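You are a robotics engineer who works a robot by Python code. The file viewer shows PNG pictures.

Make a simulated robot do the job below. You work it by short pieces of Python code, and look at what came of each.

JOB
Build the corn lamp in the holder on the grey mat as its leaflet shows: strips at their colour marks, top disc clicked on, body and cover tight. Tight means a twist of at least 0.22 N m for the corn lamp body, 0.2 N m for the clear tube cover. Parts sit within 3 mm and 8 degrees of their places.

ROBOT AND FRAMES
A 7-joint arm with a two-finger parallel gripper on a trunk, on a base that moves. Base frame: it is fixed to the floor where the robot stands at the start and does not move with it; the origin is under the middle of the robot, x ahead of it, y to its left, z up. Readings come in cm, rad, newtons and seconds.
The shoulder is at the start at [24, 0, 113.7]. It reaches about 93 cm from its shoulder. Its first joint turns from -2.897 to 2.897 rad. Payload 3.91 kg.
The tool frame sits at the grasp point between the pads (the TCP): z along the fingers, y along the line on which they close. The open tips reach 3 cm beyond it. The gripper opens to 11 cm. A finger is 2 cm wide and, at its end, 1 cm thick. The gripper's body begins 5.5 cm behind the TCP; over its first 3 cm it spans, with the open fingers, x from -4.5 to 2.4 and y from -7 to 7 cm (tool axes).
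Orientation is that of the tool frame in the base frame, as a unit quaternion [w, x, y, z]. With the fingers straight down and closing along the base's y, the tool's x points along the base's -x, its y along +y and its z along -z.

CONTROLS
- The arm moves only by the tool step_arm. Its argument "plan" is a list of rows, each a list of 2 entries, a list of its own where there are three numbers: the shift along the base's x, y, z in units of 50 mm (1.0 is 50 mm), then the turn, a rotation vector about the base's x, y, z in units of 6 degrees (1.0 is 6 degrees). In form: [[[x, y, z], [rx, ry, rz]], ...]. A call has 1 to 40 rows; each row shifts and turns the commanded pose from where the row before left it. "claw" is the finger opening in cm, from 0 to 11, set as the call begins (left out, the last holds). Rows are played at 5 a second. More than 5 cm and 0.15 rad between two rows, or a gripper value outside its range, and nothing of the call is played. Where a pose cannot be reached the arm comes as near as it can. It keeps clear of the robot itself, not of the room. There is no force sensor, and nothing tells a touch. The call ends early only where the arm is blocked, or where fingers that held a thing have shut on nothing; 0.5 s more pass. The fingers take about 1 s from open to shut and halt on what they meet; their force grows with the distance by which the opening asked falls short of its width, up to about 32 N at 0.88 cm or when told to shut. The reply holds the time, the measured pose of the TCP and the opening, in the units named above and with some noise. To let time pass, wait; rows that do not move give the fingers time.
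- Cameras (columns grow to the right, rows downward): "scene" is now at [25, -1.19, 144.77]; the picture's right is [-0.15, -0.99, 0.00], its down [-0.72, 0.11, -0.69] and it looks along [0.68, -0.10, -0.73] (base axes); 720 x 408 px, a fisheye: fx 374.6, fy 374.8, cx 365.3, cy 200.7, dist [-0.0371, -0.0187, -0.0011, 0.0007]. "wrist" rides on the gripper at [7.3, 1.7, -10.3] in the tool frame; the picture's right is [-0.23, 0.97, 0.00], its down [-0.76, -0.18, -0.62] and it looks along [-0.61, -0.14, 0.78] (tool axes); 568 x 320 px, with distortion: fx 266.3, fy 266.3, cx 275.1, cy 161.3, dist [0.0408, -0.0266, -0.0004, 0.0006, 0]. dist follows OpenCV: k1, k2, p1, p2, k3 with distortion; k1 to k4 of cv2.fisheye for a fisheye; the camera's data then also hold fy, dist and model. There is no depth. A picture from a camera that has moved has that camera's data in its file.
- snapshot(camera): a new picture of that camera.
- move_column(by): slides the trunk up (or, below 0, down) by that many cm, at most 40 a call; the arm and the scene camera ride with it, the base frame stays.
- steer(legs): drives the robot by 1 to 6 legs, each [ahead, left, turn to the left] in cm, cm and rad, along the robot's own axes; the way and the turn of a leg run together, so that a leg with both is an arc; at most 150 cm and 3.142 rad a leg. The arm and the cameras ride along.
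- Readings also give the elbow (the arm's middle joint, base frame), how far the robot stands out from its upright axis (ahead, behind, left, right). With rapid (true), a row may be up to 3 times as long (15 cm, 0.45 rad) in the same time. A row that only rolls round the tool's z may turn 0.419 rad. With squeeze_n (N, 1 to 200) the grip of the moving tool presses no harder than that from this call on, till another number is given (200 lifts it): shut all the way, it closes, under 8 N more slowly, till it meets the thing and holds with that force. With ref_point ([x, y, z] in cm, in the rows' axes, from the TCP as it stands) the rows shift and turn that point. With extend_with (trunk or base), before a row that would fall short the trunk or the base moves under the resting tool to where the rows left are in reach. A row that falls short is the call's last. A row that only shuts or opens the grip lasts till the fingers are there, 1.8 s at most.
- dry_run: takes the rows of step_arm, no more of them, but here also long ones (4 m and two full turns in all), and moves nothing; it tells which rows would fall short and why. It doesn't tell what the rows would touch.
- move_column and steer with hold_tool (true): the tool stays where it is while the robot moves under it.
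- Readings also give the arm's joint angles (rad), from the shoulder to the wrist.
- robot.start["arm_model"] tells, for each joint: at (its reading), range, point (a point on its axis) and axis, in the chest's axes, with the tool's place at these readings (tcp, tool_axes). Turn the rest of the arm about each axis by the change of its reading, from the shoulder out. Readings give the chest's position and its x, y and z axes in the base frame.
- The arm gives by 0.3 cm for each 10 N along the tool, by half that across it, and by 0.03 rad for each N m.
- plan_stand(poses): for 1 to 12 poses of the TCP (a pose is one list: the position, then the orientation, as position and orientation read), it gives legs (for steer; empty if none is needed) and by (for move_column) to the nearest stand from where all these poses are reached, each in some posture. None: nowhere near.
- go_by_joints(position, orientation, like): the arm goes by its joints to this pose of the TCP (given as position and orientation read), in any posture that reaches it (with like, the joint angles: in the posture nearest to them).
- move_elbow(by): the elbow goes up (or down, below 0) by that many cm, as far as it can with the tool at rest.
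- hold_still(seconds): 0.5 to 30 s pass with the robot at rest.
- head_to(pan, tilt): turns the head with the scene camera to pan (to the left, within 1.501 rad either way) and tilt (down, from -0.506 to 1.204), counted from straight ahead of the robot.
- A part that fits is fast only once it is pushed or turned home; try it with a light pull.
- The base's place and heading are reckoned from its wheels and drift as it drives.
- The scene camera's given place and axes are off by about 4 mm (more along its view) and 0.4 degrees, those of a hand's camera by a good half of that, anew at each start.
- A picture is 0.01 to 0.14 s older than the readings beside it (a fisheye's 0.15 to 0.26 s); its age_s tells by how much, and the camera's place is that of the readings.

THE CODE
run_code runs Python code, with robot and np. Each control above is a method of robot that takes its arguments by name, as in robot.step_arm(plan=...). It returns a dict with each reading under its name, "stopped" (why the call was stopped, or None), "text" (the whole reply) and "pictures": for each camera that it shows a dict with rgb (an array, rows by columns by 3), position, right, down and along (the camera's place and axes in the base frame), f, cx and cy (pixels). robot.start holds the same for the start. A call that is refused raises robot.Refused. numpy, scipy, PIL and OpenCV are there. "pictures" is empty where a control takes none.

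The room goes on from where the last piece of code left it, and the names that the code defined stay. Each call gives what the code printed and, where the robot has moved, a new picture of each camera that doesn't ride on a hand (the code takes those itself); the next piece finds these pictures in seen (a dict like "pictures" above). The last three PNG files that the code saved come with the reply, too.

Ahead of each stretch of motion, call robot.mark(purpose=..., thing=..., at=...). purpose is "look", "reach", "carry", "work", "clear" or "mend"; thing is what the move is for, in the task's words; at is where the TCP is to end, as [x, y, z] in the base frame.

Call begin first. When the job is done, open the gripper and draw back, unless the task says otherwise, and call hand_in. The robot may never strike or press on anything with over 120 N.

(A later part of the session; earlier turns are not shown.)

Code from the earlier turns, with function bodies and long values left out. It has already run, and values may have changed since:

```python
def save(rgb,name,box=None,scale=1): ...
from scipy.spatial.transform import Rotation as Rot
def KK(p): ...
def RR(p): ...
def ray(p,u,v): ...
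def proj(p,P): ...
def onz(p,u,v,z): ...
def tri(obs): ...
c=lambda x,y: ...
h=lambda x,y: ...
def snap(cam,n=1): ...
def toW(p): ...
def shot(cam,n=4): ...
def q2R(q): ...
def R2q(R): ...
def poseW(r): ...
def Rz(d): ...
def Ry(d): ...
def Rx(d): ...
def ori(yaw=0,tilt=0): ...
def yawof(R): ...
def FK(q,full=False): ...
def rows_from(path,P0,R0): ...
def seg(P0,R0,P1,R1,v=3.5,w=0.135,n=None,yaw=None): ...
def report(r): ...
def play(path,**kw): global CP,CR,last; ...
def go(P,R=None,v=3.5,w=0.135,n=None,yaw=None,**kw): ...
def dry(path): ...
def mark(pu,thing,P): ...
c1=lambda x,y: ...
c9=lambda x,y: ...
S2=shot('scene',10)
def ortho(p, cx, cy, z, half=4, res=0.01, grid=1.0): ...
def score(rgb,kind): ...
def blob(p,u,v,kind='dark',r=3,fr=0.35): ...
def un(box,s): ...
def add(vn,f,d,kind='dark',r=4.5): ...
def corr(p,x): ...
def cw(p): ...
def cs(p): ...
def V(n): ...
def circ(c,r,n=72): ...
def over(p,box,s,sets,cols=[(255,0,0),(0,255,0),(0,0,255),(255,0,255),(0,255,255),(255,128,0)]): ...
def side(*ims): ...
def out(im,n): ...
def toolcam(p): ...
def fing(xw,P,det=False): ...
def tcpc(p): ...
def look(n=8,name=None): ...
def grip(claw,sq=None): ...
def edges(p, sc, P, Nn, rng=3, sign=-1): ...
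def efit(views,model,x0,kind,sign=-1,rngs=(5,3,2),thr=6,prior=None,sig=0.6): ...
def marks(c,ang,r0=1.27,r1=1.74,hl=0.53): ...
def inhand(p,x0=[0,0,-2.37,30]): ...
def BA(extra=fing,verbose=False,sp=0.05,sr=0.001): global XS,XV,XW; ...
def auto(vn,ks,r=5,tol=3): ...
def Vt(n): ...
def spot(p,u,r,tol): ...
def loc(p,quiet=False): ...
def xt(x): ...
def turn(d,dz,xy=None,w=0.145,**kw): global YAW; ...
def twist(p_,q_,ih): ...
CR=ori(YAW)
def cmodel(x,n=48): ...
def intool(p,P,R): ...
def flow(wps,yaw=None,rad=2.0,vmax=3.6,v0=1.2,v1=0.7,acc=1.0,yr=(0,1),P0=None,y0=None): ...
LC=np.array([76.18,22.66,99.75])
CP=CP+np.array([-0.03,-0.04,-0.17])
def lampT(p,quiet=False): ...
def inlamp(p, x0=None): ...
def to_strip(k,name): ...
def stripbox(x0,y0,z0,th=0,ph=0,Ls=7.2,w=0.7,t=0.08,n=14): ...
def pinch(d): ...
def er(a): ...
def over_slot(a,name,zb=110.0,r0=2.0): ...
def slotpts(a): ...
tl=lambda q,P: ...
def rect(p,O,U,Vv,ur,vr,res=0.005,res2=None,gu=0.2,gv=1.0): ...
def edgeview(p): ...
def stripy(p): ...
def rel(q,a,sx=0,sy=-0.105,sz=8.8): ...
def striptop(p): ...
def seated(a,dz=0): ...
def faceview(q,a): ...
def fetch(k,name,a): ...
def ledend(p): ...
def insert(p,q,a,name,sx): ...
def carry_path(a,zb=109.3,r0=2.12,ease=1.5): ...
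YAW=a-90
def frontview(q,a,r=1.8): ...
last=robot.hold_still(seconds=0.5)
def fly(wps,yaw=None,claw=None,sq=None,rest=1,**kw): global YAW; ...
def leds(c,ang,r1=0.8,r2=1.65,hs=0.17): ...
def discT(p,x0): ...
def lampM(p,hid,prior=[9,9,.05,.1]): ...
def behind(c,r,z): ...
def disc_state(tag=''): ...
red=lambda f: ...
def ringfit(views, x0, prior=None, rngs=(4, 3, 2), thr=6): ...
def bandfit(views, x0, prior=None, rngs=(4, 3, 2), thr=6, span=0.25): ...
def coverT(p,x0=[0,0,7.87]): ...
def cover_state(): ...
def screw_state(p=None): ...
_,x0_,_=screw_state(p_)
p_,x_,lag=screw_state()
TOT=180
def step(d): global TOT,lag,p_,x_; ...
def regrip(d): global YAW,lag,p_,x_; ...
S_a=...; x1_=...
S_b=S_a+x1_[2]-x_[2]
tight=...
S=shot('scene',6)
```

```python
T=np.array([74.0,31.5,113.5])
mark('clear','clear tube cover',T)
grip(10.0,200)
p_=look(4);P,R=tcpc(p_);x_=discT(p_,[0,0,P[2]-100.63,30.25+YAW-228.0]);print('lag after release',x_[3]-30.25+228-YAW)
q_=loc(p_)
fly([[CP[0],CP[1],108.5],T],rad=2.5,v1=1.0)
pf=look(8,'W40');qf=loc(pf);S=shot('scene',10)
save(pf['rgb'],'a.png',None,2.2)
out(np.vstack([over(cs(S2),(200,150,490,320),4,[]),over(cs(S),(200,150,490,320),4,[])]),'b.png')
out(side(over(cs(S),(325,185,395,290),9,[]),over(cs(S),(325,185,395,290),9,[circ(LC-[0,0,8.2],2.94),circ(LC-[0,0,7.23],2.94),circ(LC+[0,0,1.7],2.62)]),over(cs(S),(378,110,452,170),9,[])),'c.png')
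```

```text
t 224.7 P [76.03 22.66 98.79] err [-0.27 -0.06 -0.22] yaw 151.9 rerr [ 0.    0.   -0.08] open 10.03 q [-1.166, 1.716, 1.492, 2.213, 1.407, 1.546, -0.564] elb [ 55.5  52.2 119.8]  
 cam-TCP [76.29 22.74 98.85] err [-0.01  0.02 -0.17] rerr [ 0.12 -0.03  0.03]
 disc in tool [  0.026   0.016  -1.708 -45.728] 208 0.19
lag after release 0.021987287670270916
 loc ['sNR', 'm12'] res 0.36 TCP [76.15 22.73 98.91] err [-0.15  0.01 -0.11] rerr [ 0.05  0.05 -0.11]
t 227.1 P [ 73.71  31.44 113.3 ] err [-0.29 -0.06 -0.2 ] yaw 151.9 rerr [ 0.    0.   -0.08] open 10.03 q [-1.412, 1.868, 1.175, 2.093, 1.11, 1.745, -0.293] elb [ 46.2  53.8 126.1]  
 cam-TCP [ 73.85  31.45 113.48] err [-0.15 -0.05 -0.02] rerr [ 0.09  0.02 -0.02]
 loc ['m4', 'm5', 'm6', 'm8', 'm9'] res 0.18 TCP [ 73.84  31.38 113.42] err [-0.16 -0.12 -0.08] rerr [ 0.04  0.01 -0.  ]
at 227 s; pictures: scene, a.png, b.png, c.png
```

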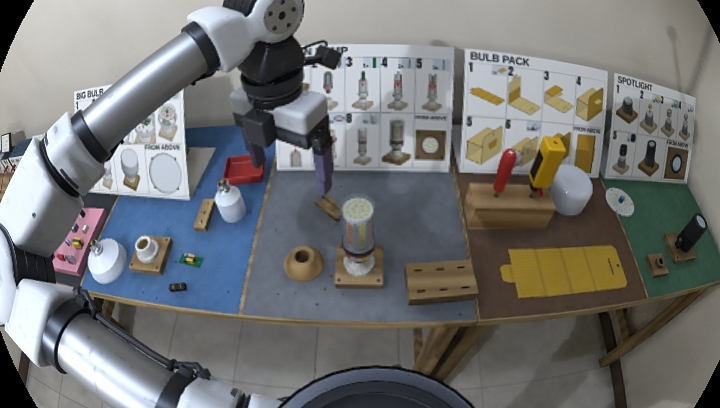

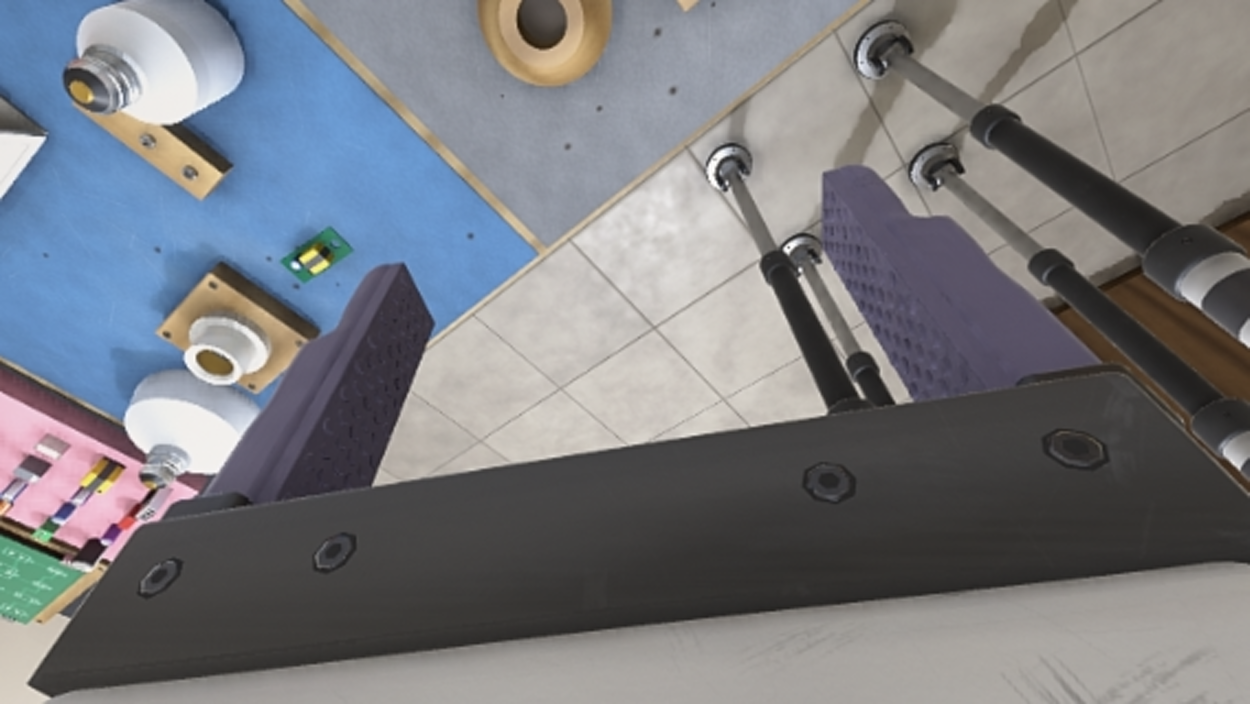

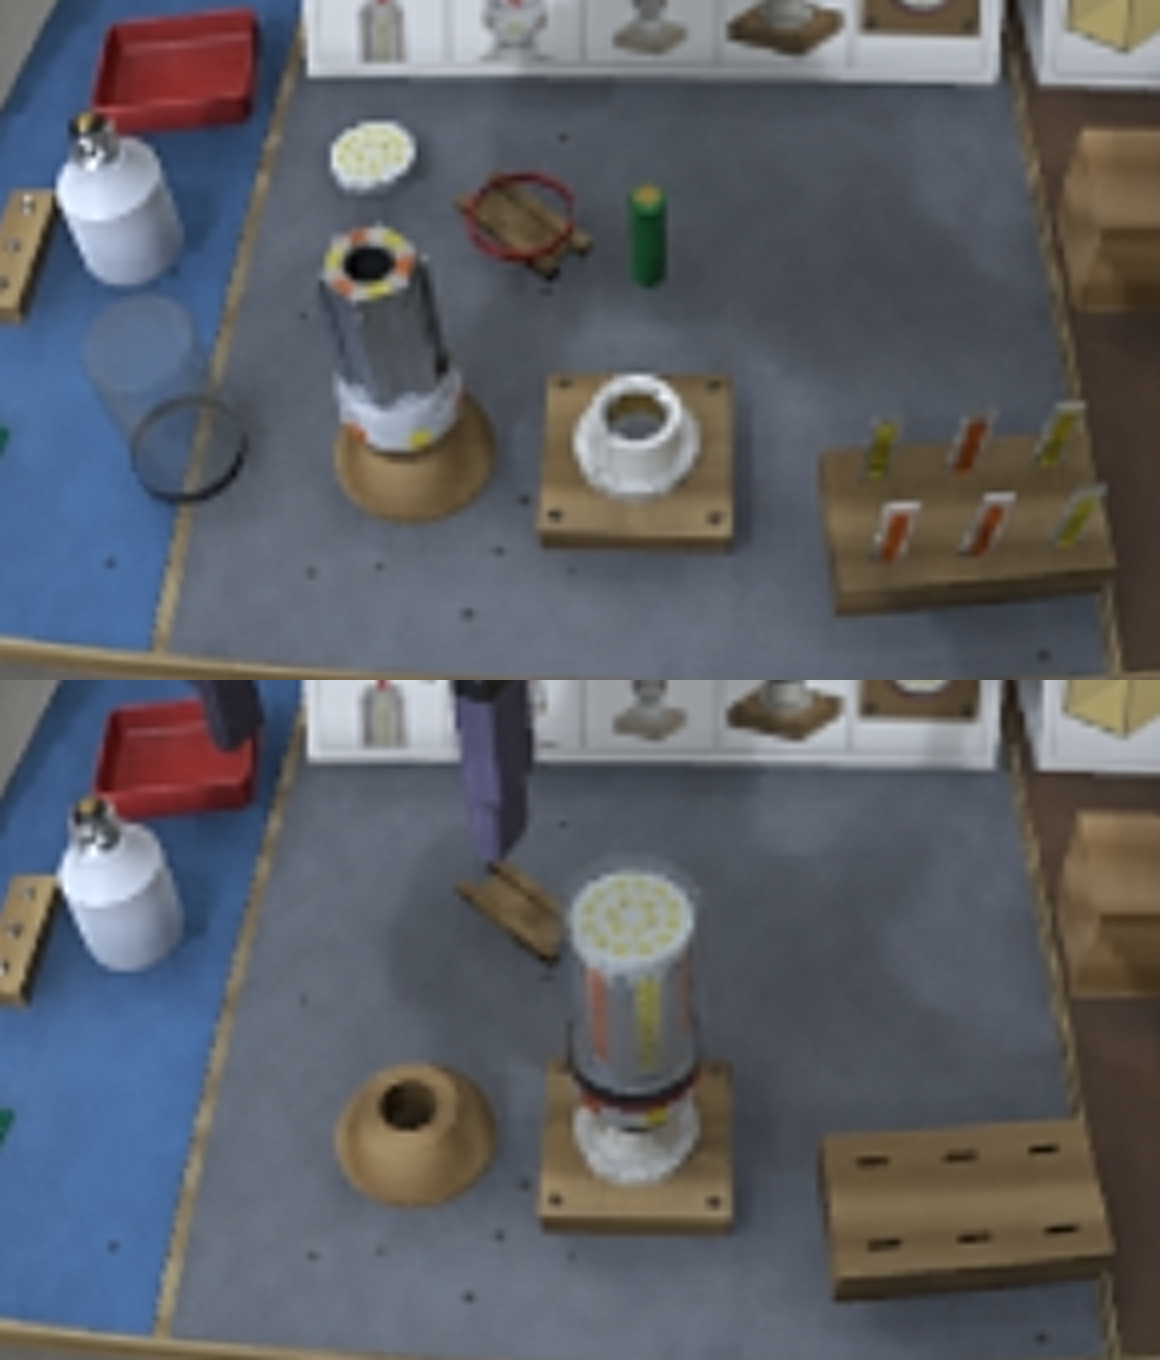

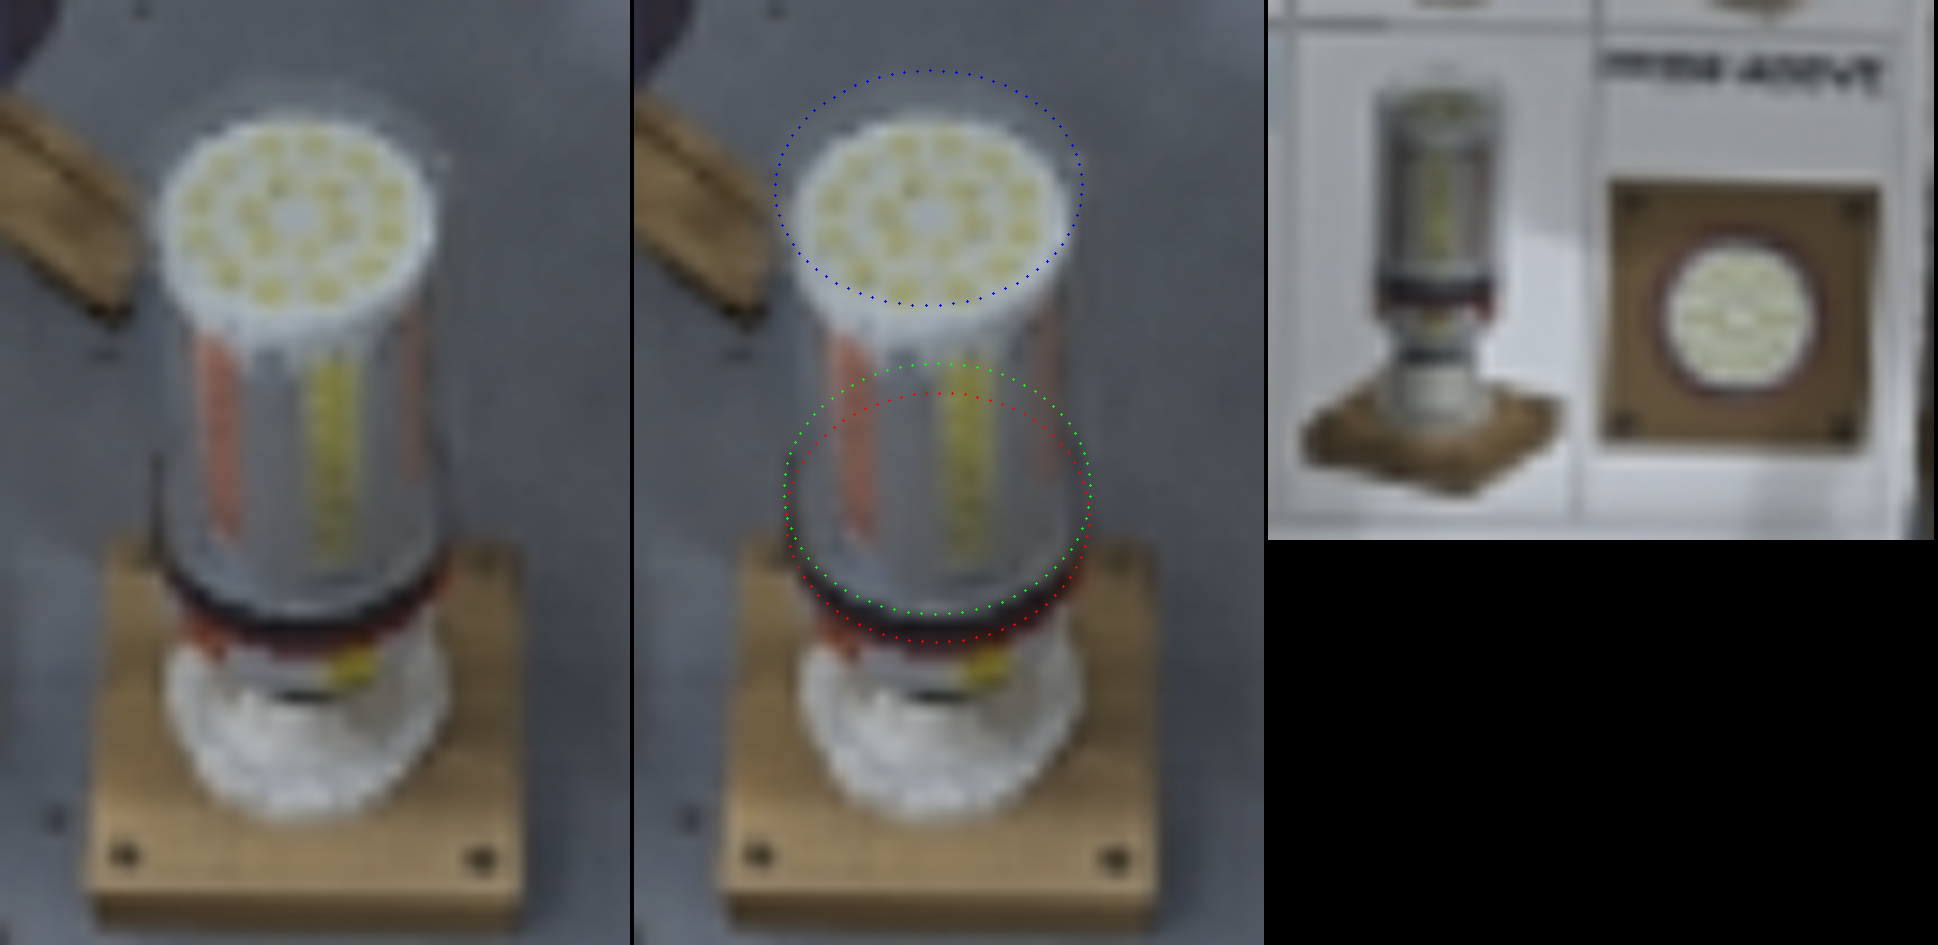

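Request:
hand_in()

```text
Handed in.
```

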